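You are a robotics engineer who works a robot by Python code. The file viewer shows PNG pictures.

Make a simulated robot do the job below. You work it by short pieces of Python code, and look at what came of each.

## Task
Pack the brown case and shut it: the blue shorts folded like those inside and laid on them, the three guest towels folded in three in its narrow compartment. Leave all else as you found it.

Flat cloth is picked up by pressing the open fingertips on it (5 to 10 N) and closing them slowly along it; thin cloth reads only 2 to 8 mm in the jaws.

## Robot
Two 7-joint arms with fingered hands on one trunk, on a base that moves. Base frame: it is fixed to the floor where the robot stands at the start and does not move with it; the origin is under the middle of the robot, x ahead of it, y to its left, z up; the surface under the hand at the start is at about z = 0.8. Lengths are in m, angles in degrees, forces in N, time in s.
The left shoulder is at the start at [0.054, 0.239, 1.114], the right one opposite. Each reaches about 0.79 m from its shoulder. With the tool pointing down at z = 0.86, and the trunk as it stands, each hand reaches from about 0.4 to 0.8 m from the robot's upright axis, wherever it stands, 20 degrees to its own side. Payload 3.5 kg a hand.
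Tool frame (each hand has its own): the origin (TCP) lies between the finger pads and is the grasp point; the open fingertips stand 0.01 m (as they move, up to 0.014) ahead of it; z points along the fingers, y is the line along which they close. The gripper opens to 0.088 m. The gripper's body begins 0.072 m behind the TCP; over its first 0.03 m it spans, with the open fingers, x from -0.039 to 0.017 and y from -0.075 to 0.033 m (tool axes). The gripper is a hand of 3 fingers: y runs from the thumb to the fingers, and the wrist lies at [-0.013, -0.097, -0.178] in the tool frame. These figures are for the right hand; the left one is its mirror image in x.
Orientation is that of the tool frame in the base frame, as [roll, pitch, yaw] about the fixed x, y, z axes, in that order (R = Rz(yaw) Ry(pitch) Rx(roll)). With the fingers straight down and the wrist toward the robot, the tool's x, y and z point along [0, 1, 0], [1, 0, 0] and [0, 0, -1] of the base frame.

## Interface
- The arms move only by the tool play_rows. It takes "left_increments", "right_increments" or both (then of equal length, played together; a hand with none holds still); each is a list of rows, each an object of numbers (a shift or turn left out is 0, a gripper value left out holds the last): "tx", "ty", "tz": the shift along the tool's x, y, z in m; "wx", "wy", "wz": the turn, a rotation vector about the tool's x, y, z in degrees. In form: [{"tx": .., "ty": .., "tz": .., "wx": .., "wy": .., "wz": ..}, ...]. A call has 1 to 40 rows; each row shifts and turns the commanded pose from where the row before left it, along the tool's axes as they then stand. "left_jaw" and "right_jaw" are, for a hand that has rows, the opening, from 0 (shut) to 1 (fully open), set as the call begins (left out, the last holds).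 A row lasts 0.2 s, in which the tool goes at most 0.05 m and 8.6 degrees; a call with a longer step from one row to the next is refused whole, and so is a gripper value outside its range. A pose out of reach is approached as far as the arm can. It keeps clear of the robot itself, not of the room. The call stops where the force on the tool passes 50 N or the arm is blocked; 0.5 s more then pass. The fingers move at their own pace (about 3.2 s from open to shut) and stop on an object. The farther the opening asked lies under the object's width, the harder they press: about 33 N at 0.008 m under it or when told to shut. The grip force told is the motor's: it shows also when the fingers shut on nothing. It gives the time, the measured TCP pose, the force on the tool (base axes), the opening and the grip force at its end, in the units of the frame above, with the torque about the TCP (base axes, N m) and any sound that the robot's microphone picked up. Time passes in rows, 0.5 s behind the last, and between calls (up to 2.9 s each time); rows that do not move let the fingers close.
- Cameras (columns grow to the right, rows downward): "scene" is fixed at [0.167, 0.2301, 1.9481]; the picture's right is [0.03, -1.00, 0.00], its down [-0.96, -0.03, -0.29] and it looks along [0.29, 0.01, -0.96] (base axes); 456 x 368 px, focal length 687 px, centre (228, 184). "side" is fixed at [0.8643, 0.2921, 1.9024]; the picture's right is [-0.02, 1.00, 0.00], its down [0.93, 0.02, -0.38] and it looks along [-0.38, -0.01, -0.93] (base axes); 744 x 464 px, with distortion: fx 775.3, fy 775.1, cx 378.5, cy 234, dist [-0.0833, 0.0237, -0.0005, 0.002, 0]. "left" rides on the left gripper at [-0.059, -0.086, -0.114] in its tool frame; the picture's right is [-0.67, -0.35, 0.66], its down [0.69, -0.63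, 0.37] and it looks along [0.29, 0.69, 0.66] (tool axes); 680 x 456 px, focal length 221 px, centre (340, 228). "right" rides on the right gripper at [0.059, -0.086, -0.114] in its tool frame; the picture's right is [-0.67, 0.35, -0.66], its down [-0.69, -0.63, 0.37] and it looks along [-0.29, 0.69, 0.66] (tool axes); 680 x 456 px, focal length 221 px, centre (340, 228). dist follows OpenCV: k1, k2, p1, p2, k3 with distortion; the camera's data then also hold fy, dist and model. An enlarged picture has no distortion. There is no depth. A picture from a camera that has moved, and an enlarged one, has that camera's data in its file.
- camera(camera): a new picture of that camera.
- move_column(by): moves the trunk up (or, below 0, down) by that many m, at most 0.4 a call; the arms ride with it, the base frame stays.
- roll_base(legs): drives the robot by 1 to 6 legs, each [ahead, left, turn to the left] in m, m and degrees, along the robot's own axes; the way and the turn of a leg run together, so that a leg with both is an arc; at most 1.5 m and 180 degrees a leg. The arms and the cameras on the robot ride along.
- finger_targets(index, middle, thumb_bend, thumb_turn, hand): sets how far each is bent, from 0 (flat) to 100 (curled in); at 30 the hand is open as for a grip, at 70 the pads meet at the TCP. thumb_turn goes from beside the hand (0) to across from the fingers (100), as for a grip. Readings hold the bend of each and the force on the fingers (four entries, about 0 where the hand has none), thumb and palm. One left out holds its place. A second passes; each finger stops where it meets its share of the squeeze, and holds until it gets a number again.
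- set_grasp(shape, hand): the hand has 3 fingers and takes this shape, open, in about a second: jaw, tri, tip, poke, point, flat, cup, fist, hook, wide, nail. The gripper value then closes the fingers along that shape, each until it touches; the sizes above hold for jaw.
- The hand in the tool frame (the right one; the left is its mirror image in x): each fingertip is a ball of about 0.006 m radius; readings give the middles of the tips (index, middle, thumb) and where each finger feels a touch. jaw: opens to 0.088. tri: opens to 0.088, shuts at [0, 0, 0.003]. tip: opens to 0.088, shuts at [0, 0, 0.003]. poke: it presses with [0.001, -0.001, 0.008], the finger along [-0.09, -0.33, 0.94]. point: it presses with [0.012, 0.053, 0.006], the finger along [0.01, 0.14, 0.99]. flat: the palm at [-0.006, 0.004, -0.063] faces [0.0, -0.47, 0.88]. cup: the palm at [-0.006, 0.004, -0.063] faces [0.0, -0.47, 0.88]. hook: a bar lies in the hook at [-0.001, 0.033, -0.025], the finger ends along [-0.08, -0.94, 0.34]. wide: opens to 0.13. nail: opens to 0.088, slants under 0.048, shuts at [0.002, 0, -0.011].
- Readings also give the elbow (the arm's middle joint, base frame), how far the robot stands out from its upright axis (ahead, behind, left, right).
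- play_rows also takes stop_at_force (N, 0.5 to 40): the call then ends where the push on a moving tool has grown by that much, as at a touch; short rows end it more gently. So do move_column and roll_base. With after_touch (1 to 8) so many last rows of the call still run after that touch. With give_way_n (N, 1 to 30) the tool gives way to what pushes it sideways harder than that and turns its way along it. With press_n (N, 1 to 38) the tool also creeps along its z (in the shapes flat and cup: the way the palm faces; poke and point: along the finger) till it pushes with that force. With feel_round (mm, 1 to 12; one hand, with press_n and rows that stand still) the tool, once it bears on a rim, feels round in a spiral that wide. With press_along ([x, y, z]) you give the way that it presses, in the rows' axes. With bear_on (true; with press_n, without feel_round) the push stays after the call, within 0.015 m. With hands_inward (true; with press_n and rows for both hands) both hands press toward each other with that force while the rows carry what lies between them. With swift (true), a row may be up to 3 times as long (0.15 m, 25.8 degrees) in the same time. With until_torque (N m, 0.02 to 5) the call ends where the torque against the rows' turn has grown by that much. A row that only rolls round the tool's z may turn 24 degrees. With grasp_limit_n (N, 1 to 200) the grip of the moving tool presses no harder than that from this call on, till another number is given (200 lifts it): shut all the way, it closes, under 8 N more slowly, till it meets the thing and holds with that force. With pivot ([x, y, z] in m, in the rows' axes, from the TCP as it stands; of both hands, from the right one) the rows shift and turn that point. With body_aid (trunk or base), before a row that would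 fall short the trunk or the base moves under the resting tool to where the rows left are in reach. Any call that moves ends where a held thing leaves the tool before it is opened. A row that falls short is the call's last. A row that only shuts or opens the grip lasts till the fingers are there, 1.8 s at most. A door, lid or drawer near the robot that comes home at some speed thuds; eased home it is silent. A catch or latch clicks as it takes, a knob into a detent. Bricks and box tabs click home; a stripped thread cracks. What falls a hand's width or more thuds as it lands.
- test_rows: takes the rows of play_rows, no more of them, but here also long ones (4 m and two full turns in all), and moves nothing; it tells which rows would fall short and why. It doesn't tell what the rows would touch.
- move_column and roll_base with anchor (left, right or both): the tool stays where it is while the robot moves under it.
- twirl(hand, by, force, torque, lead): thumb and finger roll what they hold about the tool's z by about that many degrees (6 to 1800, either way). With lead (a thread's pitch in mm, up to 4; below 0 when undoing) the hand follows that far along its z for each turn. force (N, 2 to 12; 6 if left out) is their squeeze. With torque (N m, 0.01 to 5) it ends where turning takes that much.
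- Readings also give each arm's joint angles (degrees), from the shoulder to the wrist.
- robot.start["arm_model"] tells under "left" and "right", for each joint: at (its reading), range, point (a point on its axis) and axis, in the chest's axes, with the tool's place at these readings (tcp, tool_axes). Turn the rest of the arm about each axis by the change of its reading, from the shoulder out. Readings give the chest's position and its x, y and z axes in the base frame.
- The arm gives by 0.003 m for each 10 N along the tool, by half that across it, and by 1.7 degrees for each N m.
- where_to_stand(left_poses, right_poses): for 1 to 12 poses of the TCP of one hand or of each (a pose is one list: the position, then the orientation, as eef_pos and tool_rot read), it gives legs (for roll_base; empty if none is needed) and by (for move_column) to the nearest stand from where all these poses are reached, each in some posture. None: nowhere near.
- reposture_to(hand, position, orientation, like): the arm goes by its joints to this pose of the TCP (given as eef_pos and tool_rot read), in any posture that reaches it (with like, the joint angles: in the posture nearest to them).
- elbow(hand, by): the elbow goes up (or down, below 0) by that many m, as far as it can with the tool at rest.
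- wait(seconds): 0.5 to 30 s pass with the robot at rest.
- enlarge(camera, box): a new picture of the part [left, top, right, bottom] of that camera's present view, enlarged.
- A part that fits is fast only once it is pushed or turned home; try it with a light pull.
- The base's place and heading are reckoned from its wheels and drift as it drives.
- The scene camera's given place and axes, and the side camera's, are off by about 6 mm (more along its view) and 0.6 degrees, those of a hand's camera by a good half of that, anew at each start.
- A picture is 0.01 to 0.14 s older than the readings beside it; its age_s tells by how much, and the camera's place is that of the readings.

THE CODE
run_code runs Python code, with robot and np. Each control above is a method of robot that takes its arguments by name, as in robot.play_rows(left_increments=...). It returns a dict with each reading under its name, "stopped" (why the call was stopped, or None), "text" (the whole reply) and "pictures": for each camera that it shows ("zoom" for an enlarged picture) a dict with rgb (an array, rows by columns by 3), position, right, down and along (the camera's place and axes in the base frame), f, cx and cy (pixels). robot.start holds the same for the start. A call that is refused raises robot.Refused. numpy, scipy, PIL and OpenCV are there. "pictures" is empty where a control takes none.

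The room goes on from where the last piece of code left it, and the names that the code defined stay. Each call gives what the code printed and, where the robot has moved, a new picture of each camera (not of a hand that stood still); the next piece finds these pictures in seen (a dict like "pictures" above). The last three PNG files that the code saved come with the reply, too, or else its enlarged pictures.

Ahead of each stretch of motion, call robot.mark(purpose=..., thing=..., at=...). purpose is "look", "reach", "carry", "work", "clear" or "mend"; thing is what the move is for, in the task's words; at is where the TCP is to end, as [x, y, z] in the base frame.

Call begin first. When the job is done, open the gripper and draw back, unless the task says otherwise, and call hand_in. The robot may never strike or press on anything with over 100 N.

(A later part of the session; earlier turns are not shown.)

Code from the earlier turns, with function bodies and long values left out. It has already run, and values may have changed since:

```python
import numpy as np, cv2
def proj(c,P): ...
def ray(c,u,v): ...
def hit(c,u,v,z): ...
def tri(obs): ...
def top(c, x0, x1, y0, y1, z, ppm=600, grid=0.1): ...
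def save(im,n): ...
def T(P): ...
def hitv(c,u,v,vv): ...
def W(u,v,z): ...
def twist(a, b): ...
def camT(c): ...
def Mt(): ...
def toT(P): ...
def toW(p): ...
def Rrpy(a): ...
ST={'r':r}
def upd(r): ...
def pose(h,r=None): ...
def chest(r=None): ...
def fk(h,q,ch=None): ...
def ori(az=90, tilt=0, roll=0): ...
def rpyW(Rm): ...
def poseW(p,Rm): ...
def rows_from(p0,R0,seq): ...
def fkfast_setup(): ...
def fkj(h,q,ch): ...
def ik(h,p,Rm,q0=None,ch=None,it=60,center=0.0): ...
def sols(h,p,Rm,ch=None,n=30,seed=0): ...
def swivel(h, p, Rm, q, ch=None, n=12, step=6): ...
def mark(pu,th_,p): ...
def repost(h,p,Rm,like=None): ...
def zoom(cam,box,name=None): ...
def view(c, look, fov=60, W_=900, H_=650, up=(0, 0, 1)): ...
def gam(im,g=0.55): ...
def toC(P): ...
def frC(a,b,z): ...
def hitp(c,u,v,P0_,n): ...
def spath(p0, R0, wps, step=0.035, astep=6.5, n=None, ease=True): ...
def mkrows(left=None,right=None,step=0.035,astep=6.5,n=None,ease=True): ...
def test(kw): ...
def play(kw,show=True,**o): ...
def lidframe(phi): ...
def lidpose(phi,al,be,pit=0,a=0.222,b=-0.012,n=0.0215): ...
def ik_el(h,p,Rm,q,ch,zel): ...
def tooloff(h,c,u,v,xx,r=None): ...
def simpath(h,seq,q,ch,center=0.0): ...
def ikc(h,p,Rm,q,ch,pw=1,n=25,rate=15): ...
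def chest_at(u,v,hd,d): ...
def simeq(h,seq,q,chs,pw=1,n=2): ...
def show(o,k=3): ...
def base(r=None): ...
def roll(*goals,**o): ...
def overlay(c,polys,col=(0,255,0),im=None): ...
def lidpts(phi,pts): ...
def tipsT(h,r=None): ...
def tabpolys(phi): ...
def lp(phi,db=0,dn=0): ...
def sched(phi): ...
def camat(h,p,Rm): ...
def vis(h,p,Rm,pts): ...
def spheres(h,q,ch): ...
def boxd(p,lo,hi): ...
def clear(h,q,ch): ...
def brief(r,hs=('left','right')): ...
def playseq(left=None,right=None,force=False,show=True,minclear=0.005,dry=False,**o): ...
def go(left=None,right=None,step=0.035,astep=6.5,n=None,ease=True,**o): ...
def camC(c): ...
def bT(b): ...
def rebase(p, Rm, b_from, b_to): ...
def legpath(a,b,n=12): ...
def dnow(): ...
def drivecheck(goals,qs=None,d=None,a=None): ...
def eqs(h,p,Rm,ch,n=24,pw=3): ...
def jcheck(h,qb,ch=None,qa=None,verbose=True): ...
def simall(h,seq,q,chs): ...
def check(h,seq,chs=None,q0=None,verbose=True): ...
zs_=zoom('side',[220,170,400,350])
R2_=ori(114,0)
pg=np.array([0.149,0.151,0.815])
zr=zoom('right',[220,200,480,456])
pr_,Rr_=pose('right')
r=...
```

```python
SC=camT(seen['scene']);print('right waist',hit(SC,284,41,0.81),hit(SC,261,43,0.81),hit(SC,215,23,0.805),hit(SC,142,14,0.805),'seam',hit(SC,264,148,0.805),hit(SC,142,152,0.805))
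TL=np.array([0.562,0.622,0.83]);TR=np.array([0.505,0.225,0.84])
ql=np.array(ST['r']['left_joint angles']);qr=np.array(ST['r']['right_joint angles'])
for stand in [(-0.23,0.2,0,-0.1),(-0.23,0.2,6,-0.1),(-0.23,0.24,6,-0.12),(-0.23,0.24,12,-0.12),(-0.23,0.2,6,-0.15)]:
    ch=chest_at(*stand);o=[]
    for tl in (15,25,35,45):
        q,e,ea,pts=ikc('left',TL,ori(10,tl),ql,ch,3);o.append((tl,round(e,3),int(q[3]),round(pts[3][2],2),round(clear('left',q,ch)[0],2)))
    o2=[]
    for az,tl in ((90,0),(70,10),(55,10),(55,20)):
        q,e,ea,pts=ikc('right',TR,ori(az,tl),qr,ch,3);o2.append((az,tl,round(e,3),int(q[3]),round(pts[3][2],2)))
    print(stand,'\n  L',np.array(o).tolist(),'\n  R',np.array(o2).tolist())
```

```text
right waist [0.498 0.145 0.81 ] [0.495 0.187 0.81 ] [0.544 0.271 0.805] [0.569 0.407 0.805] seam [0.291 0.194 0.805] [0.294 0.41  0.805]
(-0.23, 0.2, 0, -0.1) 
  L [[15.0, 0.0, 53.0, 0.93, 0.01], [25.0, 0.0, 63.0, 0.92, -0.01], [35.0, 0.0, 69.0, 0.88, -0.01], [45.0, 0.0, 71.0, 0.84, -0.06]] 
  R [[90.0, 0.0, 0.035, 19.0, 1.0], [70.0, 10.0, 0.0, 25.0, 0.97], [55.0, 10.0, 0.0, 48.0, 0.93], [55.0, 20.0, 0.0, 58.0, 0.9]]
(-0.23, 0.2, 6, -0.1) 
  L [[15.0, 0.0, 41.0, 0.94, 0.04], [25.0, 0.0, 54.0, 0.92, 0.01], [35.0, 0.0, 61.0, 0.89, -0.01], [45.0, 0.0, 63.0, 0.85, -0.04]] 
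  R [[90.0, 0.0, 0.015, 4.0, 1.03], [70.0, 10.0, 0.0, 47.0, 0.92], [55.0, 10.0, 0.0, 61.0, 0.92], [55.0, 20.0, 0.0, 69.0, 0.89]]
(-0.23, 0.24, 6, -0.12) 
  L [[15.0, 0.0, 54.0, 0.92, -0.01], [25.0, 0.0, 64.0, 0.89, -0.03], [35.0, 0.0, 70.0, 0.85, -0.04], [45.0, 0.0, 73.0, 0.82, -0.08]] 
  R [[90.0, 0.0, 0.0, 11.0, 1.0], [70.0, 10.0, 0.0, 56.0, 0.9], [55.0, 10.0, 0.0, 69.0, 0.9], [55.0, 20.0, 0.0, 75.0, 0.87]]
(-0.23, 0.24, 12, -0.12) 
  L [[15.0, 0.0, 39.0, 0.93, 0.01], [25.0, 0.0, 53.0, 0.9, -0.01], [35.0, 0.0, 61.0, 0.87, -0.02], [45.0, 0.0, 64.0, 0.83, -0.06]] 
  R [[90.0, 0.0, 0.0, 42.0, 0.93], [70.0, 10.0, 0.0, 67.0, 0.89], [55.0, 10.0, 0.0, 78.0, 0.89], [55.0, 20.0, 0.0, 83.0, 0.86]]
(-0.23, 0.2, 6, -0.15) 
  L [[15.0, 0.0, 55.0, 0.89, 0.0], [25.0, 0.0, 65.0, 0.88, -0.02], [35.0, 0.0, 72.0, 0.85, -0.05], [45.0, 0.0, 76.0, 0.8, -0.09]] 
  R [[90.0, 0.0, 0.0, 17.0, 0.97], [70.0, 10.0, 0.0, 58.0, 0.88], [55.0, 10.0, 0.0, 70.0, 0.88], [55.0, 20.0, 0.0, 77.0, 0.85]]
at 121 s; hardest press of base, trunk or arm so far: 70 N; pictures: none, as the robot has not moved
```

```python
ML=(np.array([0.26,0.578,1.0]),ori(10,35));MR=(np.array([0.27,0.205,0.935]),ori(62,12))
b0=base();d0=dnow()
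def stagecheck(h,stages):
    # stages: list of ('rows',wps) / ('roll',goal) / ('col',d) with anchored tool
    seq=[];chs=[];p,Rm=pose(h);b=base();d=dnow();marks=[]
    for k,x in stages:
        if k=='rows':
            sq=spath(p,Rm,x);seq+=sq;chs+=[chest_at(*b,d)]*len(sq);p,Rm=sq[-1]
        elif k=='seq':
            seq+=x;chs+=[chest_at(*b,d)]*len(x);p,Rm=x[-1]
        elif k in('roll','ride'):
            b1=b;p1,R1=p,Rm
            for b in legpath(b1,x,8):
                if k=='ride': p,Rm=rebase(p1,R1,b,b1)
                seq.append((p,Rm));chs.append(chest_at(*b,d))
        elif k in('col','colride'):
            d1=d;p1=p
            for d in np.linspace(d1,x,5)[1:]:
                if k=='colride':p=p1+[0,0,d-d1]
                seq.append((p,Rm));chs.append(chest_at(*b,d))
        marks.append(len(seq))
    print(marks,end=' ');return check(h,seq,chs)
for SB,dB in [((-0.23,0.21,6),-0.06),((-0.23,0.23,6),-0.05),((-0.23,0.23,3),-0.04)]:
    print(SB,dB)
    stagecheck('left',[('rows',[ML]),('roll',SB),('rows',[(np.array([0.42,0.60,0.95]),ori(10,25))]),('col',dB),('rows',[(TL,ori(10,22))])])
    stagecheck('right',[('rows',[MR]),('roll',SB),('rows',[(np.array([0.40,0.215,0.91]),ori(58,10))]),('col',dB),('rows',[(TR,ori(55,12))])])
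```

```text
(-0.23, 0.21, 6) -0.06
[8, 16, 22, 26, 33] CHECK left 33 (-0.132, 'elbow-door', 15, 3) q [ 81.  42. -46.  37.  56. -36.  34.] elb [0.12 0.59 0.98] elbz [0.94, 0.96, 0.99, 0.98] err [0.0, 0.0, 0.0, 0.0]
[6, 14, 19, 23, 28] CHECK right 28 (0.057, 'elbow-table', 27, 1) q [ 81.  31. -38.  55.  92. -63.  -6.] elb [ 0.2  -0.04  0.96] elbz [1.04, 0.95, 0.98, 0.96] err [0.137, 0.013, 0.015, 0.014]
(-0.23, 0.23, 6) -0.05
[8, 16, 22, 26, 33] CHECK left 33 (-0.148, 'elbow-door', 15, 2) q [ 80.  39. -47.  36.  52. -36.  37.] elb [0.12 0.6  0.99] elbz [0.95, 0.97, 1.0, 0.99] err [0.0, 0.0, 0.0, 0.0]
[6, 14, 19, 23, 28] CHECK right 28 (0.061, 'elbow-table', 27, 1) q [ 79.  31. -37.  53.  93. -63. -10.] elb [ 0.19 -0.03  0.97] elbz [1.05, 0.95, 0.98, 0.97] err [0.139, 0.013, 0.015, 0.014]
(-0.23, 0.23, 3) -0.04
[8, 16, 22, 26, 33] CHECK left 33 (-0.148, 'elbow-door', 15, 3) q [ 76.  43. -46.  39.  51. -35.  40.] elb [0.12 0.61 0.99] elbz [0.95, 0.97, 1.01, 0.99] err [0.0, 0.0, 0.0, 0.0]
[6, 14, 19, 23, 28] CHECK right 28 (0.071, 'palm-table', 27, 0) q [ 82.  23. -36.  42.  94. -61. -18.] elb [ 0.18 -0.01  0.99] elbz [1.05, 0.97, 1.0, 0.99] err [0.132, 0.013, 0.015, 0.014]
at 121 s; hardest press of base, trunk or arm so far: 70 N; pictures: none, as the robot has not moved
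```

```python
A1L=(np.array([0.11,0.555,1.0]),ori(8,48));A1R=(np.array([0.18,0.19,0.925]),ori(68,12))
A2L=(np.array([0.47,0.605,0.93]),ori(15,32));A2R=(np.array([0.42,0.218,0.895]),ori(55,15))
SM=(-0.23,0.093,6)
for SB,dB in [((-0.23,0.19,5),-0.06),((-0.23,0.21,5),-0.05)]:
    print(SB,dB)
    stagecheck('left',[('rows',[A1L]),('ride',SM),('rows',[A2L]),('col',dB),('roll',SB),('rows',[(TL,ori(12,25))])])
    stagecheck('right',[('rows',[A1R]),('ride',SM),('rows',[A2R]),('col',dB),('roll',SB),('rows',[(TR,ori(52,15))])])
    stagecheck('left',[('rows',[A1L]),('ride',SM),('rows',[A2L]),('roll',SB),('colride',dB),('rows',[(TL,ori(12,25))])])
```

```text
(-0.23, 0.19, 5) -0.06
[3, 11, 17, 21, 29, 34] CHECK left 34 (-0.059, 'elbow-wall', 28, 2) q [ 78.  45. -46.  41.  50. -33.  40.] elb [0.11 0.59 0.97] elbz [0.93, 0.95, 0.99, 0.97] err [0.0, 0.0, 0.0, 0.0]
[5, 13, 16, 20, 28, 32] CHECK right 32 (0.04, 'elbow-table', 31, 0) q [ 80.  26. -35.  55.  83. -60.  -3.] elb [ 0.19 -0.05  0.95] elbz [0.93, 0.95, 0.94, 0.95] err [0.0, 0.0, 0.0, 0.0]
[3, 11, 17, 25, 29, 33] CHECK left 33 (-0.052, 'elbow-handle', 9, 2) q [ 77.  44. -42.  41.  49. -35.  38.] elb [0.11 0.58 0.97] elbz [0.93, 0.95, 0.99, 0.97] err [0.0, 0.0, 0.0, 0.0]
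(-0.23, 0.21, 5) -0.05
[3, 11, 17, 21, 29, 34] CHECK left 34 (-0.07, 'elbow-wall', 28, 2) q [ 77.  42. -47.  40.  46. -33.  43.] elb [0.11 0.59 0.98] elbz [0.94, 0.96, 1.0, 0.98] err [0.0, 0.0, 0.0, 0.0]
[5, 13, 16, 20, 28, 32] CHECK right 32 (0.044, 'elbow-table', 31, 0) q [ 77.  27. -33.  54.  85. -60.  -6.] elb [ 0.18 -0.04  0.95] elbz [0.94, 0.95, 0.95, 0.95] err [0.0, 0.0, 0.0, 0.0]
[3, 11, 17, 25, 29, 33] CHECK left 33 (-0.058, 'elbow-wall', 28, 2) q [ 76.  41. -41.  39.  44. -34.  41.] elb [0.11 0.59 0.97] elbz [0.94, 0.96, 0.99, 0.97] err [0.0, 0.0, 0.0, 0.0]
at 121 s; hardest press of base, trunk or arm so far: 70 N; pictures: none, as the robot has not moved
```

```python
SB=(-0.222,0.135,5);dB=-0.06
A1L=(np.array([0.25,0.555,0.97]),ori(22,42));A1R=(np.array([0.22,0.165,0.915]),ori(55,15))
print(rebase(*A1L,SB,base())[0],rebase(*A1R,SB,base())[0])
A2L=(np.array([0.51,0.613,0.935]),ori(20,40));A2R=(np.array([0.455,0.22,0.915]),ori(48,18))
stagecheck('left',[('rows',[A1L]),('ride',SB),('rows',[A2L]),('colride',dB),('rows',[(TL+[0,0,0.005],ori(20,40))])])
stagecheck('right',[('rows',[A1R]),('ride',SB),('rows',[A2R]),('colride',dB),('rows',[(TR,ori(48,18))])]);
```

```text
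[0.473 0.606 0.97 ] [0.434 0.217 0.915]
[7, 15, 17, 21, 23] CHECK left 23 (-0.038, 'elbow-table', 20, 0) q [ 66.  42. -25.  46.   5. -27.  62.] elb [0.1  0.54 0.92] elbz [0.9, 0.91, 0.93, 0.92] err [0.0, 0.0, 0.0, 0.0]
[8, 16, 18, 22, 24] CHECK right 24 (0.046, 'elbow-table', 23, 0) q [ 81.  21. -38.  56.  71. -54.   8.] elb [ 0.2  -0.07  0.94] elbz [0.93, 0.95, 0.94, 0.94] err [0.0, 0.0, 0.0, 0.0]
at 121 s; hardest press of base, trunk or arm so far: 70 N; pictures: none, as the robot has not moved
```

```python
for dB in (-0.02,-0.04):
  for tl in (28,36):
    print(dB,tl)
    A2L=(np.array([0.50,0.612,0.93]),ori(20,tl+3))
    stagecheck('left',[('rows',[A1L]),('ride',SB),('rows',[A2L]),('col',dB),('rows',[(TL+[0,0,0.005],ori(20,tl))])])
  stagecheck('right',[('rows',[A1R]),('ride',SB),('rows',[A2R]),('col',dB),('rows',[(TR,ori(45,20))])]);
```

```text
-0.02 28
[7, 15, 17, 21, 25] CHECK left 25 (0.008, 'elbow-handle', 2, 2) q [ 79.  34. -47.  11.  48. -15.  29.] elb [0.13 0.48 1.02] elbz [1.03, 1.02, 1.02, 1.02] err [0.01, 0.01, 0.01, 0.01]
-0.02 36
[7, 15, 17, 21, 25] CHECK left 25 (0.008, 'elbow-handle', 2, 2) q [ 76.  32. -33.  11.  -1.  -7.  60.] elb [0.12 0.48 1.01] elbz [1.01, 1.01, 1.01, 1.01] err [0.004, 0.004, 0.004, 0.004]
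[8, 16, 18, 22, 25] CHECK right 25 (0.066, 'palm-table', 24, 3) q [ 76.  15. -39.  45.  68. -42.   0.] elb [ 0.17 -0.05  0.98] elbz [0.96, 0.98, 0.98, 0.98] err [0.0, 0.0, 0.0, 0.0]
-0.04 28
[7, 15, 17, 21, 25] CHECK left 25 (0.008, 'elbow-handle', 2, 2) q [ 77.  39. -35.  24.  37. -25.  36.] elb [0.12 0.51 0.99] elbz [0.98, 0.98, 1.0, 0.99] err [0.0, 0.0, 0.0, 0.0]
-0.04 36
[7, 15, 17, 21, 25] CHECK left 25 (0.008, 'elbow-table', 20, 0) q [ 70.  39. -29.  33.  11. -21.  55.] elb [0.11 0.52 0.96] elbz [0.94, 0.95, 0.97, 0.96] err [0.0, 0.0, 0.0, 0.0]
[8, 16, 18, 22, 25] CHECK right 25 (0.056, 'elbow-table', 24, 0) q [ 77.  18. -38.  53.  66. -47.   8.] elb [ 0.18 -0.07  0.96] elbz [0.94, 0.96, 0.95, 0.96] err [0.0, 0.0, 0.0, 0.0]
at 121 s; hardest press of base, trunk or arm so far: 70 N; pictures: none, as the robot has not moved
```

```python
mark('work','blue shorts',[0.434,0.217,0.915])
r=go(left=[A1L],right=[A1R],step=0.025)
assert drivecheck([SB])>0.02
r=roll(SB)
```

```text
CHECK left 10 (0.007, 'elbow-handle', 4, 2) q [ 48.  50. -23.  76.  12. -45.  71.] elb [-0.22  0.53  1.  ] elbz [0.95, 0.96, 1.01, 1.0] err [0.0, 0.0, 0.0, 0.0]
CHECK right 10 (0.126, 'palm-table', 0, 0) q [ 70.  21. -38.  65.  74. -60.   9.] elb [-0.05 -0.15  1.01] elbz [1.01, 1.02, 1.02, 1.01] err [0.0, 0.0, 0.0, 0.0]
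t 123.9 stopped: None | base [-0.434  0.068  6.3  ]
  left [0.25  0.554 0.969] z [ 0.62  0.25 -0.75] y [0.69 0.28 0.66] F [ 0.7 -1.3 -2.2] gap 0.0 grip 24.7 ff [0.0, 0.0, 0.0, 0.0, 0.1, 0.0] q [ 49.  53. -27.  77.  12. -47.  75.] elb [-0.219  0.533  1.014]
  right [0.22  0.165 0.915] z [ 0.15  0.21 -0.97] y [0.55 0.79 0.26] F [-0.   1.1 -0.3] gap 0.0073 grip 25.2 ff [0.1, 0.0, 0.0, 0.1, 0.0, 0.0] q [ 70.  23. -41.  67.  75. -58.  10.] elb [-0.052 -0.162  1.021]
DRIVE {'left': (0.024, 'elbow-handle', array([-0.36,  0.09,  5.85])), 'right': (0.151, 'palm-table', array([-0.42,  0.07,  6.24]))} column -0.003
t 129.9 stopped: stopped in leg 1: the robot was blocked (the scanner: something stands in the base's way); the commanded pose is now the measured one | base [-0.239  0.125  5.3  ]
  left [0.45  0.601 0.969] z [ 0.62  0.24 -0.75] y [0.7  0.26 0.67] F [ 1.4 -1.5 -0.7] gap 0.0 grip 25.3 ff [0.0, 0.0, 0.1, 0.1, 0.1, 0.1] q [ 49.  53. -27.  77.  12. -46.  75.] elb [-0.019  0.589  1.014]
  right [0.412 0.212 0.914] z [ 0.16  0.21 -0.96] y [0.57 0.78 0.26] F [0.3 1.  0.2] gap 0.0073 grip 25.2 ff [0.0, 0.1, 0.0, 0.0, 0.0, 0.1] q [ 70.  23. -41.  67.  74. -58.  10.] elb [ 0.134 -0.111  1.02 ]
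  > stops so far: 3
  > stopped in leg 1: the robot was blocked (the scanner: something stands in the base's way); the commanded pose is now the measured one
at 130 s; hardest press of base, trunk or arm so far: 70 N; pictures: scene, right, left, side
```

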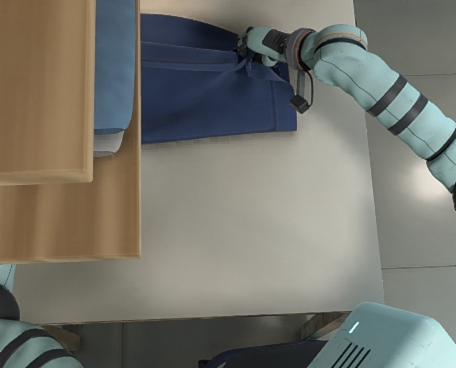

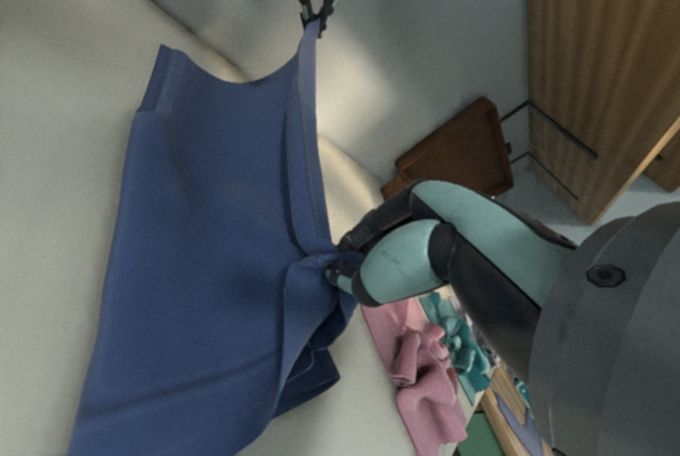

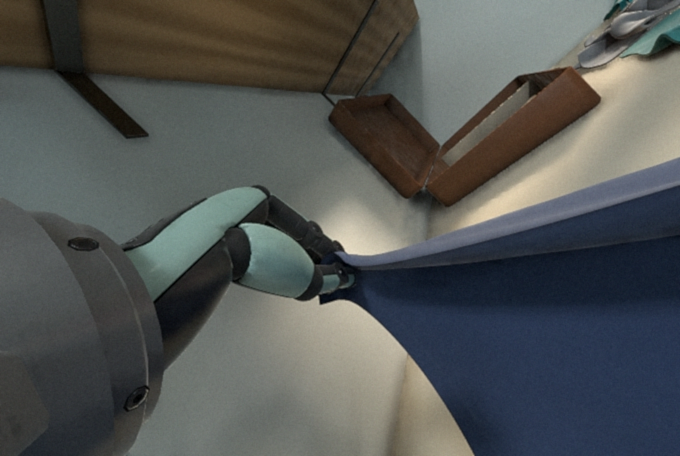

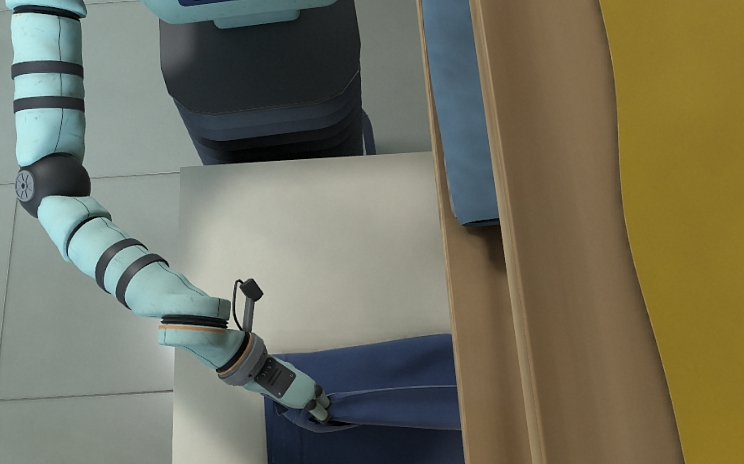

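```python
A2L=(np.array([0.49,0.61,0.93]),ori(20,33));A2R=(np.array([0.445,0.22,0.905]),ori(48,18))
for dB in (-0.05,-0.065):
    stagecheck('left',[('rows',[A2L]),('col',dB),('rows',[(TL+[0,0,0.005],ori(20,28))])])
    stagecheck('right',[('rows',[A2R]),('col',dB),('rows',[(TR,ori(45,20))])]);
zs_=zoom('scene',[130,0,330,160]);save(gam(zs_['rgb'],.6),'a.png')
```

```text
[2, 6, 10] CHECK left 10 (0.023, 'elbow-table', 5, 0) q [ 85.  37. -49.  11.  58. -18.  23.] elb [0.13 0.47 1.  ] elbz [1.01, 1.0, 1.0, 1.0] err [0.009, 0.008, 0.008, 0.008]
[2, 6, 9] CHECK right 9 (0.054, 'elbow-table', 8, 0) q [ 82.  17. -38.  47.  68. -46.   5.] elb [ 0.17 -0.06  0.96] elbz [0.94, 0.96, 0.96, 0.96] err [0.0, 0.0, 0.0, 0.0]
[2, 6, 10] CHECK left 10 (0.009, 'elbow-table', 5, 0) q [ 84.  39. -39.  18.  49. -24.  27.] elb [0.13 0.49 0.99] elbz [0.98, 0.98, 0.99, 0.99] err [0.0, 0.0, 0.0, 0.0]
[2, 6, 9] CHECK right 9 (0.042, 'elbow-table', 8, 0) q [ 83.  19. -38.  52.  67. -50.  10.] elb [ 0.18 -0.07  0.94] elbz [0.92, 0.95, 0.94, 0.94] err [0.0, 0.0, 0.0, 0.0]
at 130 s; hardest press of base, trunk or arm so far: 70 N; pictures: a.png
```

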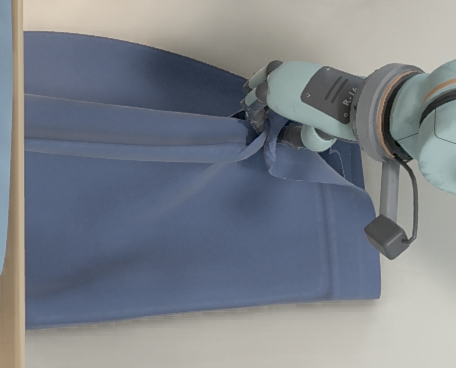

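```python
A2L=(np.array([0.485,0.61,0.93]),ori(20,28));dB=-0.065
stagecheck('left',[('rows',[A2L]),('col',dB),('rows',[(TL+[0,0,0.005],ori(20,28))])])
mark('work','blue shorts',TR)
r=go(left=[A2L],right=[A2R],step=0.02)
r=upd(robot.move_column(by=float(dB-dnow()),anchor='both'));brief(r)
r=go(left=[(TL+[0,0,0.01],ori(20,28))],right=[(TR+[0,0,0.005],ori(48,18))],step=0.018)
```

```text
[3, 7, 12] CHECK left 12 (0.021, 'elbow-table', 6, 0) q [ 84.  39. -39.  18.  48. -24.  26.] elb [0.13 0.49 0.99] elbz [0.98, 0.98, 0.99, 0.99] err [0.0, 0.0, 0.0, 0.0]
CHECK left 4 (0.036, 'elbow-door', 0, 2) q [ 63.  49. -38.  53.  35. -41.  55.] elb [0.03 0.56 1.05] elbz [1.0, 1.03, 1.05, 1.05] err [0.0, 0.0, 0.0, 0.0]
CHECK right 4 (0.124, 'elbow-table', 3, 0) q [ 72.  18. -41.  56.  69. -50.   8.] elb [ 0.14 -0.08  1.02] elbz [1.01, 1.02, 1.02, 1.02] err [0.0, 0.0, 0.0, 0.0]
t 131.3 stopped: None | base [-0.239  0.125  5.3  ]
  left [0.485 0.61  0.93 ] z [ 0.44  0.16 -0.88] y [0.83 0.3  0.47] F [ 0.6 -1.1 -0.3] gap 0.0 grip 25.2 ff [0.0, 0.0, 0.1, 0.1, 0.1, 0.1] q [ 63.  50. -38.  54.  35. -42.  56.] elb [0.03  0.56  1.048]
  right [0.445 0.22  0.906] z [ 0.21  0.23 -0.95] y [0.63 0.71 0.31] F [ 0.6 -0.6  1.4] gap 0.0073 grip 25.5 ff [0.0, 0.1, 0.1, 0.0, 0.1, 0.1] q [ 72.  18. -40.  57.  69. -51.   9.] elb [ 0.135 -0.086  1.024]
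  > stops so far: 3
t 133.4 stopped: None | base [-0.239  0.125  5.3  ]
  left [0.484 0.61  0.931] z [ 0.44  0.16 -0.88] y [0.83 0.3  0.47] F [ 0.8 -0.4 -2.5] gap 0.0 grip 25.1 ff [0.0, 0.1, 0.1, 0.1, 0.0, 0.0] q [ 69.  63. -32.  74.  48. -60.  60.] elb [0.038 0.603 0.985]
  right [0.445 0.22  0.906] z [ 0.21  0.23 -0.95] y [0.63 0.71 0.31] F [0.9 0.9 0.3] gap 0.0073 grip 25.0 ff [0.0, 0.1, 0.0, 0.0, 0.0, 0.0] q [ 82.  27. -36.  76.  71. -69.  28.] elb [ 0.182 -0.11   0.951]
  > stops so far: 3
CHECK left 8 (0.025, 'elbow-table', 2, 0) q [ 84.  40. -39.  20.  47. -26.  29.] elb [0.13 0.49 0.99] elbz [0.98, 0.98, 0.99, 0.99] err [0.0, 0.0, 0.0, 0.0]
CHECK right 8 (0.047, 'elbow-table', 7, 0) q [ 85.  18. -37.  48.  74. -53.   3.] elb [ 0.18 -0.06  0.95] elbz [0.93, 0.95, 0.95, 0.95] err [0.0, 0.0, 0.0, 0.0]
t 135.4 stopped: None | base [-0.239  0.125  5.3  ]
  left [0.566 0.623 0.839] z [ 0.44  0.16 -0.88] y [0.83 0.3  0.47] F [ 0.5 -2.4 -0.3] gap 0.0 grip 24.8 ff [0.1, 0.0, 0.0, 0.0, 0.0, 0.0] q [ 85.  40. -40.  19.  49. -25.  28.] elb [0.125 0.493 0.99 ]
  right [0.506 0.225 0.843] z [ 0.2   0.23 -0.95] y [0.64 0.71 0.31] F [0.1 1.9 1.3] gap 0.0073 grip 24.8 ff [0.0, 0.0, 0.0, 0.1, 0.0, 0.0] q [ 85.  18. -36.  49.  73. -54.   4.] elb [ 0.182 -0.062  0.953]
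  > stops so far: 3
at 135 s; hardest press of base, trunk or arm so far: 70 N; pictures: scene, right, left, side
```

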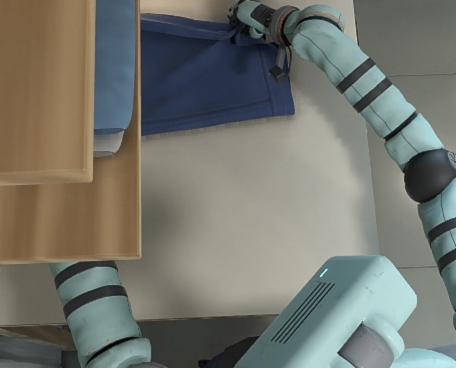

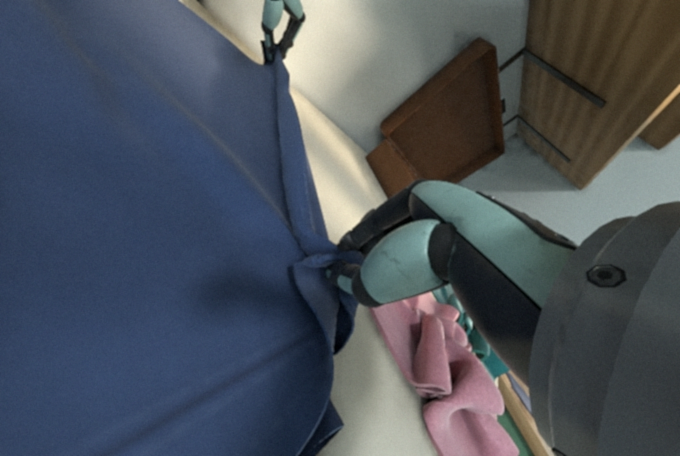

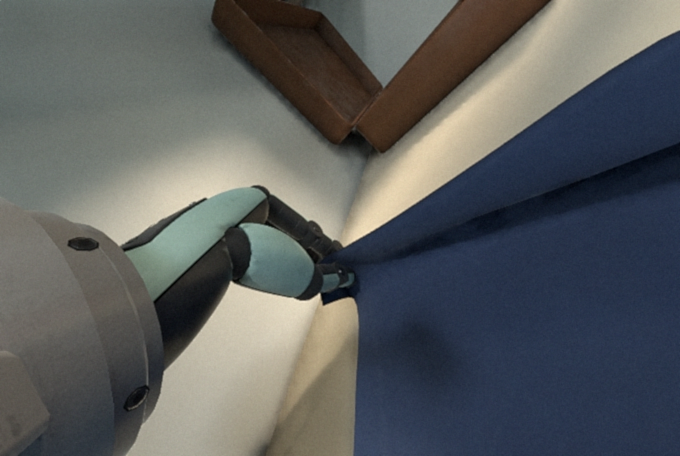

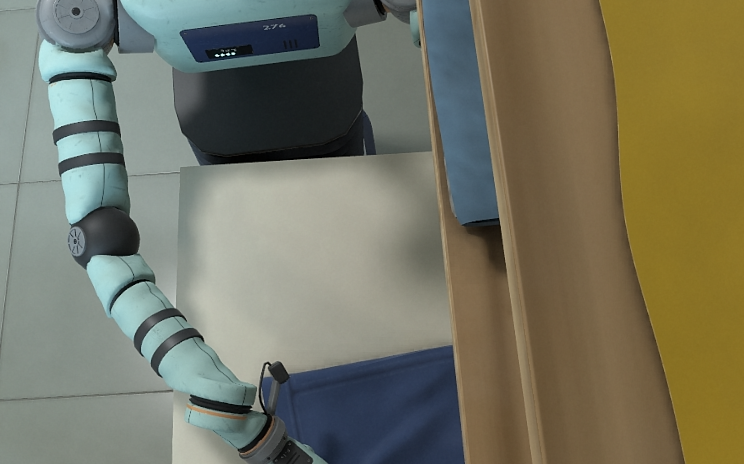

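```python
SC=camT(seen['scene']);R13=camT(seen['right']);L13=camT(seen['left'])
zs_=zoom('scene',[130,0,330,160]);save(cv2.resize(gam(zs_['rgb'],.6),None,fx=2,fy=2,interpolation=cv2.INTER_CUBIC),'a.png')
zr=zoom('right',[160,20,460,456]);save(gam(zr['rgb'],.6),'b.png')
save(gam(np.hstack([top(zs_,0.25,0.65,0.05,0.7,0.81,ppm=1000,grid=0.05),top(R13,0.25,0.65,0.05,0.7,0.81,ppm=1000,grid=0.05),top(L13,0.25,0.65,0.05,0.7,0.81,ppm=1000,grid=0.05)]),.6),'c.png')
```

```text
at 136 s; hardest press of base, trunk or arm so far: 70 N; pictures: a.png, b.png, c.png
```

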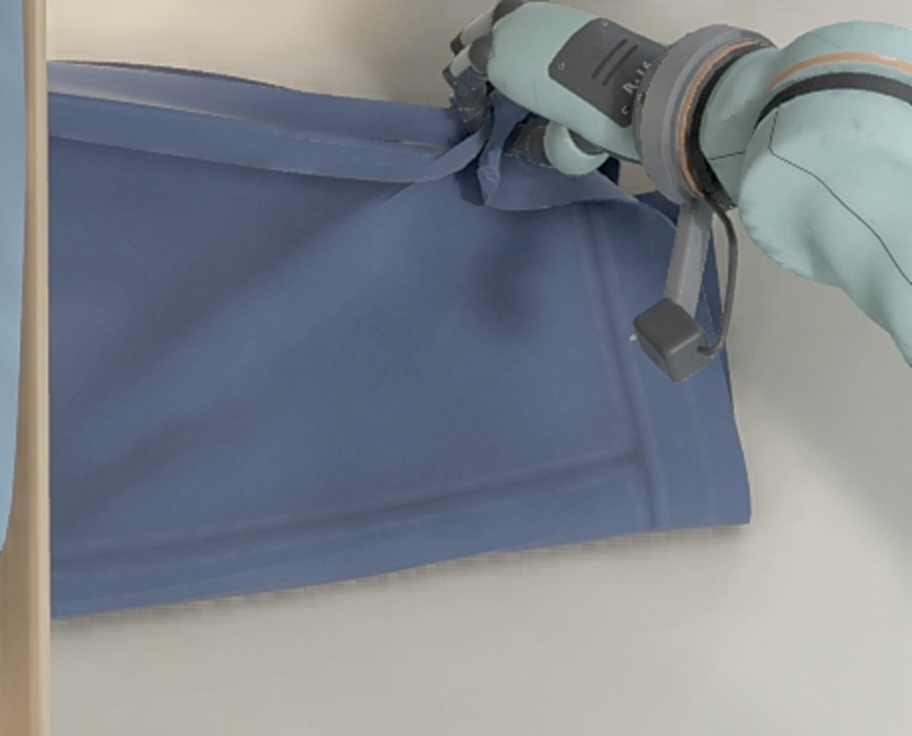

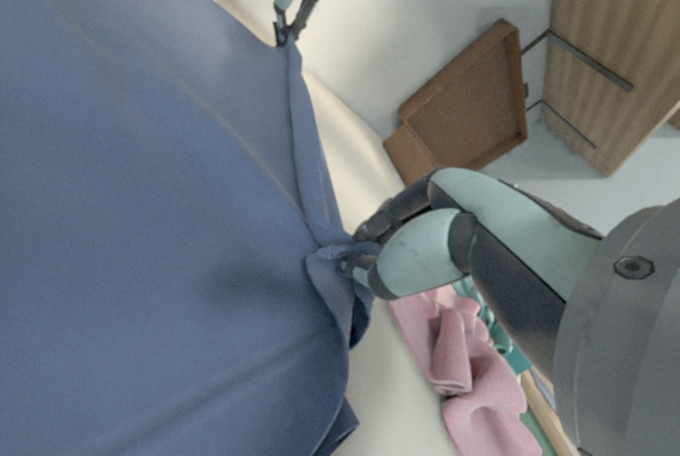

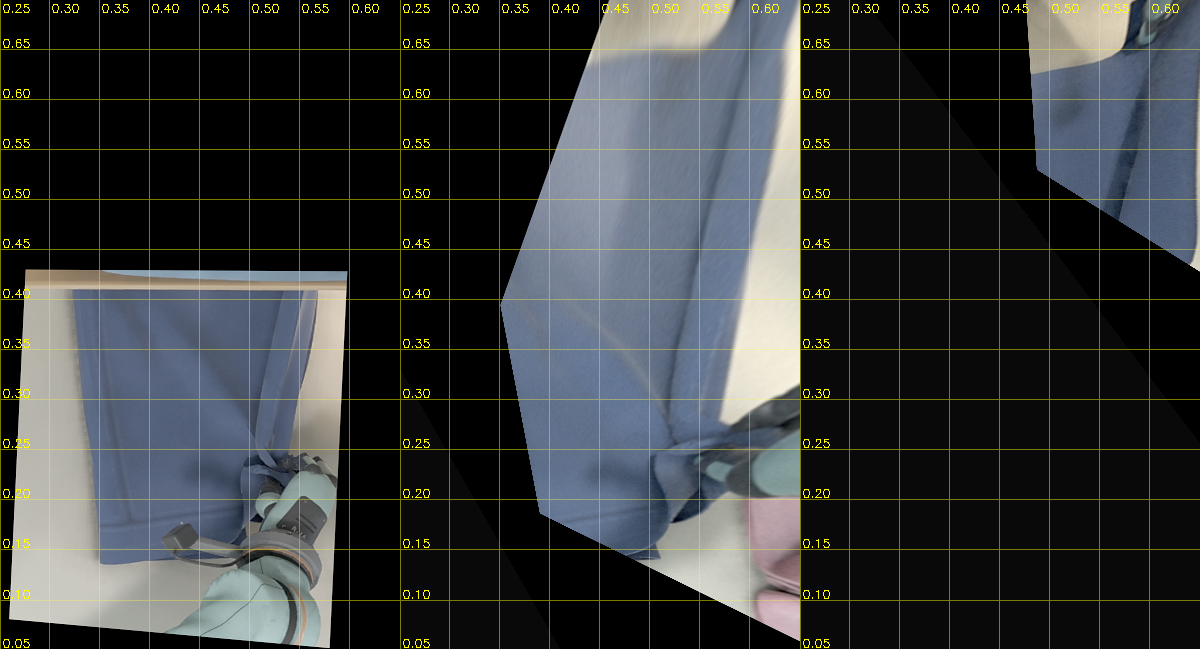

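```python
wl=[(np.array([0.52,0.616,0.93]),ori(26,26)),(np.array([0.42,0.602,1.0]),ori(34,20))]
wr=[(np.array([0.46,0.222,0.895]),ori(55,12)),(np.array([0.375,0.214,0.925]),ori(70,5))]
wl2=[(np.array([0.485,0.611,0.92]),ori(26,18)),(np.array([0.53,0.617,0.84]),ori(16,15))]
wr2=[(np.array([0.42,0.219,0.885]),ori(75,5)),(np.array([0.452,0.222,0.843]),ori(78,5))]
stagecheck('left',[('rows',wl),('rows',wl2)]);stagecheck('right',[('rows',wr),('rows',wr2)]);
```

```text
[8, 15] CHECK left 15 (0.016, 'elbow-wall', 7, 2) q [ 82.  44. -32.  28.  62. -47.  21.] elb [0.11 0.52 0.99] elbz [0.97, 0.99, 0.99, 0.99] err [0.0, 0.0, 0.0, 0.0]
[6, 10] CHECK right 10 (0.058, 'elbow-table', 0, 0) q [ 93.  14. -31.  32. 100. -82. -26.] elb [ 0.19 -0.03  0.99] elbz [0.98, 0.99, 0.99, 0.99] err [0.0, 0.0, 0.0, 0.0]
at 136 s; hardest press of base, trunk or arm so far: 70 N; pictures: none, as the robot has not moved
```

```python
def brief(r,hs=('left','right')):
    print('t',r['time'],'stopped:',r['stopped'],'| base',np.round(base(r),3))
    for h in hs:
        p,Rm=pose(h,r)
        print(' ',h,p,'z',Rm[:,2].round(2),'y',Rm[:,1].round(2),'F',(Mt()@np.array(r[h+'_force'])).round(1),'gap',r[h+'_finger_gap'],'grip',r[h+'_finger_force'],'q',np.round(r[h+'_joint angles']),'elb',toT(r[h+'_elbow']).round(2))
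    known=('time','left_','right_','trunk travel','robot x','stands out','chest','hardest press of base, trunk or arm so far: 70','stops so far: 3','left joints allow','right joints allow')
    for l in r['text'].split('\n'):
        if not l.startswith(known): print('  >',l)
mark('mend','blue shorts',wr2[-1][0])
r=go(left=wl,right=wr,step=0.022)
r=go(left=wl2,right=wr2,step=0.02)
zs_=zoom('scene',[130,0,330,160]);save(cv2.resize(gam(zs_['rgb'],.6),None,fx=2,fy=2,interpolation=cv2.INTER_CUBIC),'a.png')
```

```text
CHECK left 12 (0.015, 'elbow-wall', 11, 2) q [ 73.  66. -25.  86.  62. -98.  80.] elb [0.04 0.61 1.01] elbz [0.91, 1.0, 1.01, 1.01] err [0.0, 0.0, 0.0, 0.0]
CHECK right 12 (0.053, 'elbow-table', 0, 0) q [ 87.  29. -38.  77.  99. -89.  17.] elb [ 0.19 -0.11  0.98] elbz [0.99, 0.99, 0.98, 0.98] err [0.0, 0.0, 0.0, 0.0]
t 139.1 stopped: None | base [-0.239  0.125  5.3  ]
  left [0.416 0.599 1.002] z [ 0.28  0.2  -0.94] y [0.78 0.52 0.34] F [ 1.7 -1.8 -1.7] gap 0.0 grip 25.4 q [ 74.  67. -27.  88.  64. -99.  82.] elb [0.03 0.61 1.02]
  right [0.374 0.213 0.925] z [ 0.03  0.08 -1.  ] y [0.34 0.94 0.09] F [0.6 1.3 0.4] gap 0.0073 grip 25.4 q [ 87.  29. -37.  78.  99. -89.  17.] elb [ 0.19 -0.11  0.98]
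CHECK left 12 (0.014, 'elbow-wall', 0, 1) q [ 82.  45. -33.  29.  62. -48.  23.] elb [0.11 0.52 0.99] elbz [0.97, 0.98, 0.99, 0.99] err [0.0, 0.0, 0.0, 0.0]
CHECK right 12 (0.073, 'elbow-table', 8, 0) q [ 93.  13. -29.  31.  99. -82. -26.] elb [ 0.19 -0.02  0.99] elbz [0.98, 0.98, 0.99, 0.99] err [0.0, 0.0, 0.0, 0.0]
t 143.2 stopped: None | base [-0.239  0.125  5.3  ]
  left [0.531 0.617 0.839] z [ 0.25  0.07 -0.97] y [0.93 0.27 0.26] F [ 2.1 -2.   0. ] gap 0.0 grip 24.9 q [ 81.  46. -33.  33.  61. -49.  25.] elb [0.11 0.53 0.99]
  right [0.451 0.222 0.843] z [ 0.02  0.09 -1.  ] y [0.21 0.97 0.09] F [1.1 1.8 2.1] gap 0.0073 grip 25.0 q [ 92.  15. -32.  35. 100. -82. -24.] elb [ 0.19 -0.03  0.99]
at 143 s; hardest press of base, trunk or arm so far: 70 N; pictures: scene, right, left, side, a.png
```

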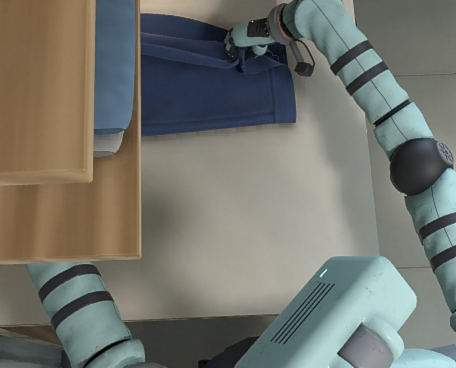

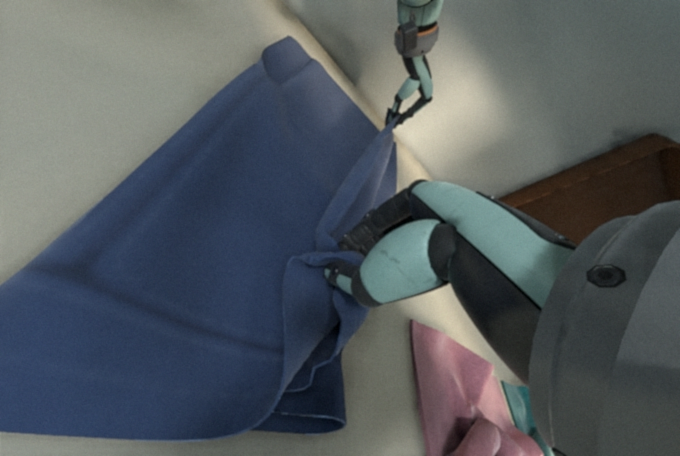

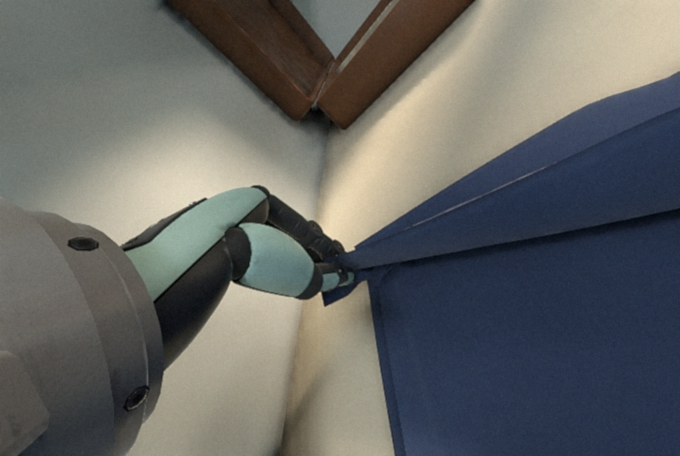

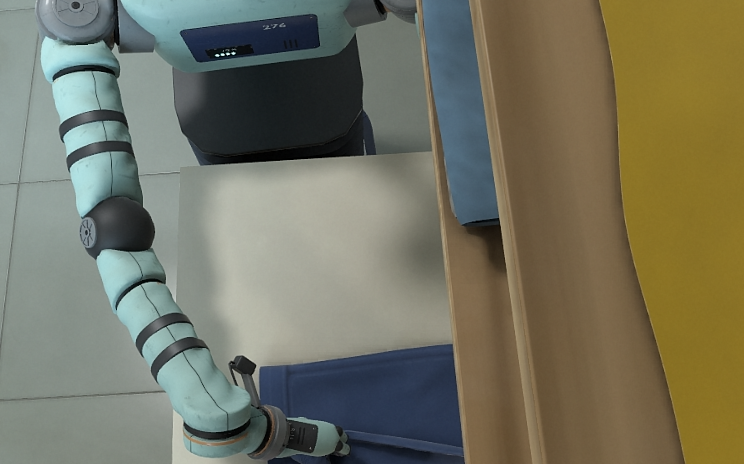

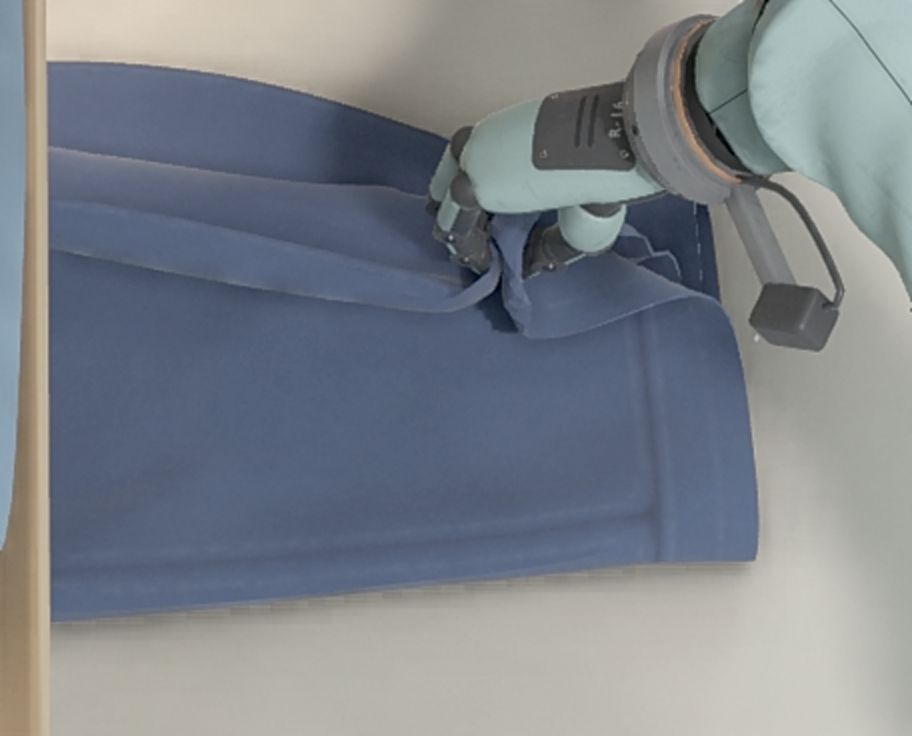

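```python
pl_,Rl_=pose('left');pr_,Rr_=pose('right')
mark('clear','blue shorts',pr_+[0.02,-0.01,0.07])
sl=[(pl_+np.array([x,0,z]),Rl_) for x,z in [(0,0),(0,0),(0,0),(0.003,0),(0.008,0),(0.016,0.0),(0.024,0.002),(0.032,0.006),(0.034,0.02),(0.03,0.04),(0.025,0.06)]]
sr=[(pr_+np.array([x,y,z]),Rr_) for x,y,z in [(0,0,0),(0,0,0),(0,0,0),(0.002,0,0.001),(0.005,-0.002,0.004),(0.01,-0.004,0.01),(0.015,-0.006,0.02),(0.02,-0.008,0.032),(0.02,-0.01,0.047),(0.02,-0.01,0.06),(0.02,-0.01,0.07)]]
r=playseq(left=sl,right=sr,left_jaw=0.5,right_jaw=0.6)
zs_=zoom('scene',[130,0,330,160]);save(cv2.resize(gam(zs_['rgb'],.6),None,fx=2,fy=2,interpolation=cv2.INTER_CUBIC),'a.png')
```

```text
CHECK left 11 (0.051, 'palm-wall', 4, 3) q [ 99.  39. -80.   4. 114. -43.   6.] elb [0.15 0.46 1.04] elbz [1.03, 1.04, 1.05, 1.04] err [0.021, 0.026, 0.029, 0.028]
CHECK right 11 (0.079, 'palm-table', 1, 0) q [107.  12. -24.  11. 101. -87. -33.] elb [0.19 0.   1.07] elbz [1.07, 1.07, 1.07, 1.07] err [0.003, 0.003, 0.003, 0.003]
Traceback (most recent call last):
  File "code80", line 6, in <module>
    r=playseq(left=sl,right=sr,left_jaw=0.5,right_jaw=0.6)
  File "code46", line 19, in playseq
    if not force and not dry: raise RuntimeError(t)
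                              ^^^^^^^^^^^^^^^^^^^^^
RuntimeError: left hand would fall short: row 6, 7, 8 (row 6: the arm is stretched; short by 0.007 m and 0.0 degrees; the last pose is in reach with the trunk moved by -0.05 m; with body_aid the robot looks for a place from which the rows are in reach)
right hand would fall short: row 8 (row 8: the arm is stretched; short by 0.012 m and 0.0 degrees; the last pose is in reach with the trunk moved by -0.05 m; with body_aid the robot looks for a place from which the rows are in reach)
left fingertips at the last pose, as now bent (base frame): [[0.82, 0.617, 0.896], [0.811, 0.631, 0.896], [0.81, 0.619, 0.895]]
right fingertips at the last pose, as now bent (base frame): [[0.761, 0.222, 0.912], [0.771, 0.219, 0.91], [0.762, 0.209, 0.913]]
at 144 s; hardest press of base, trunk or arm so far: 70 N; pictures: scene, side
```

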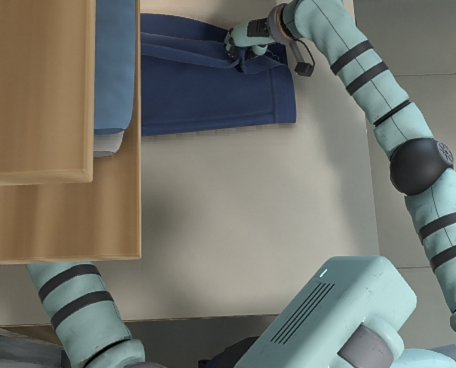

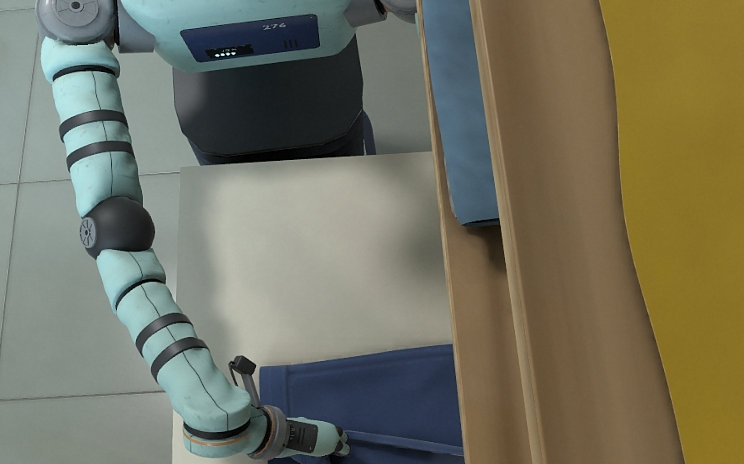

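```python
zz=[0,0,0,0.001,0.004,0.01,0.02,0.034,0.05,0.064,0.075]
sl=[(pl_+np.array([min(i,6)*0.002,0,z]),ori(16,15+i*1.0)) for i,z in enumerate(zz)]
sr=[(pr_+np.array([0,-i*0.001,z]),ori(78-max(i-5,0)*3,5)) for i,z in enumerate(zz)]
r=playseq(left=sl,right=sr,left_jaw=0.6,right_jaw=0.6)
zs_=zoom('scene',[130,0,330,160]);save(cv2.resize(gam(zs_['rgb'],.6),None,fx=2,fy=2,interpolation=cv2.INTER_CUBIC),'a.png')
```

```text
CHECK left 11 (0.051, 'palm-wall', 0, 0) q [ 81.  50. -30.  43.  54. -48.  31.] elb [0.1  0.54 0.99] elbz [0.96, 0.98, 1.0, 0.99] err [0.0, 0.0, 0.0, 0.0]
CHECK right 11 (0.077, 'elbow-table', 6, 0) q [ 92.  20. -31.  52.  91. -86.   5.] elb [ 0.2  -0.06  1.  ] elbz [0.98, 0.99, 1.0, 1.0] err [0.0, 0.0, 0.0, 0.0]
t 146.9 stopped: None | base [-0.239  0.125  5.3  ]
  left [0.544 0.616 0.914] z [ 0.4   0.11 -0.91] y [0.88 0.25 0.42] F [ 1.8 -0.1 -0.4] gap 0.0536 grip 0.1 q [ 81.  50. -32.  43.  55. -48.  32.] elb [0.1  0.54 1.  ]
  right [0.452 0.213 0.918] z [ 0.04  0.08 -1.  ] y [0.45 0.89 0.09] F [-0.6  1.6 -0.4] gap 0.0527 grip 0.0 q [ 93.  22. -35.  53.  94. -84.   6.] elb [ 0.19 -0.07  1.  ]
at 147 s; hardest press of base, trunk or arm so far: 70 N; pictures: scene, right, left, side, a.png
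```

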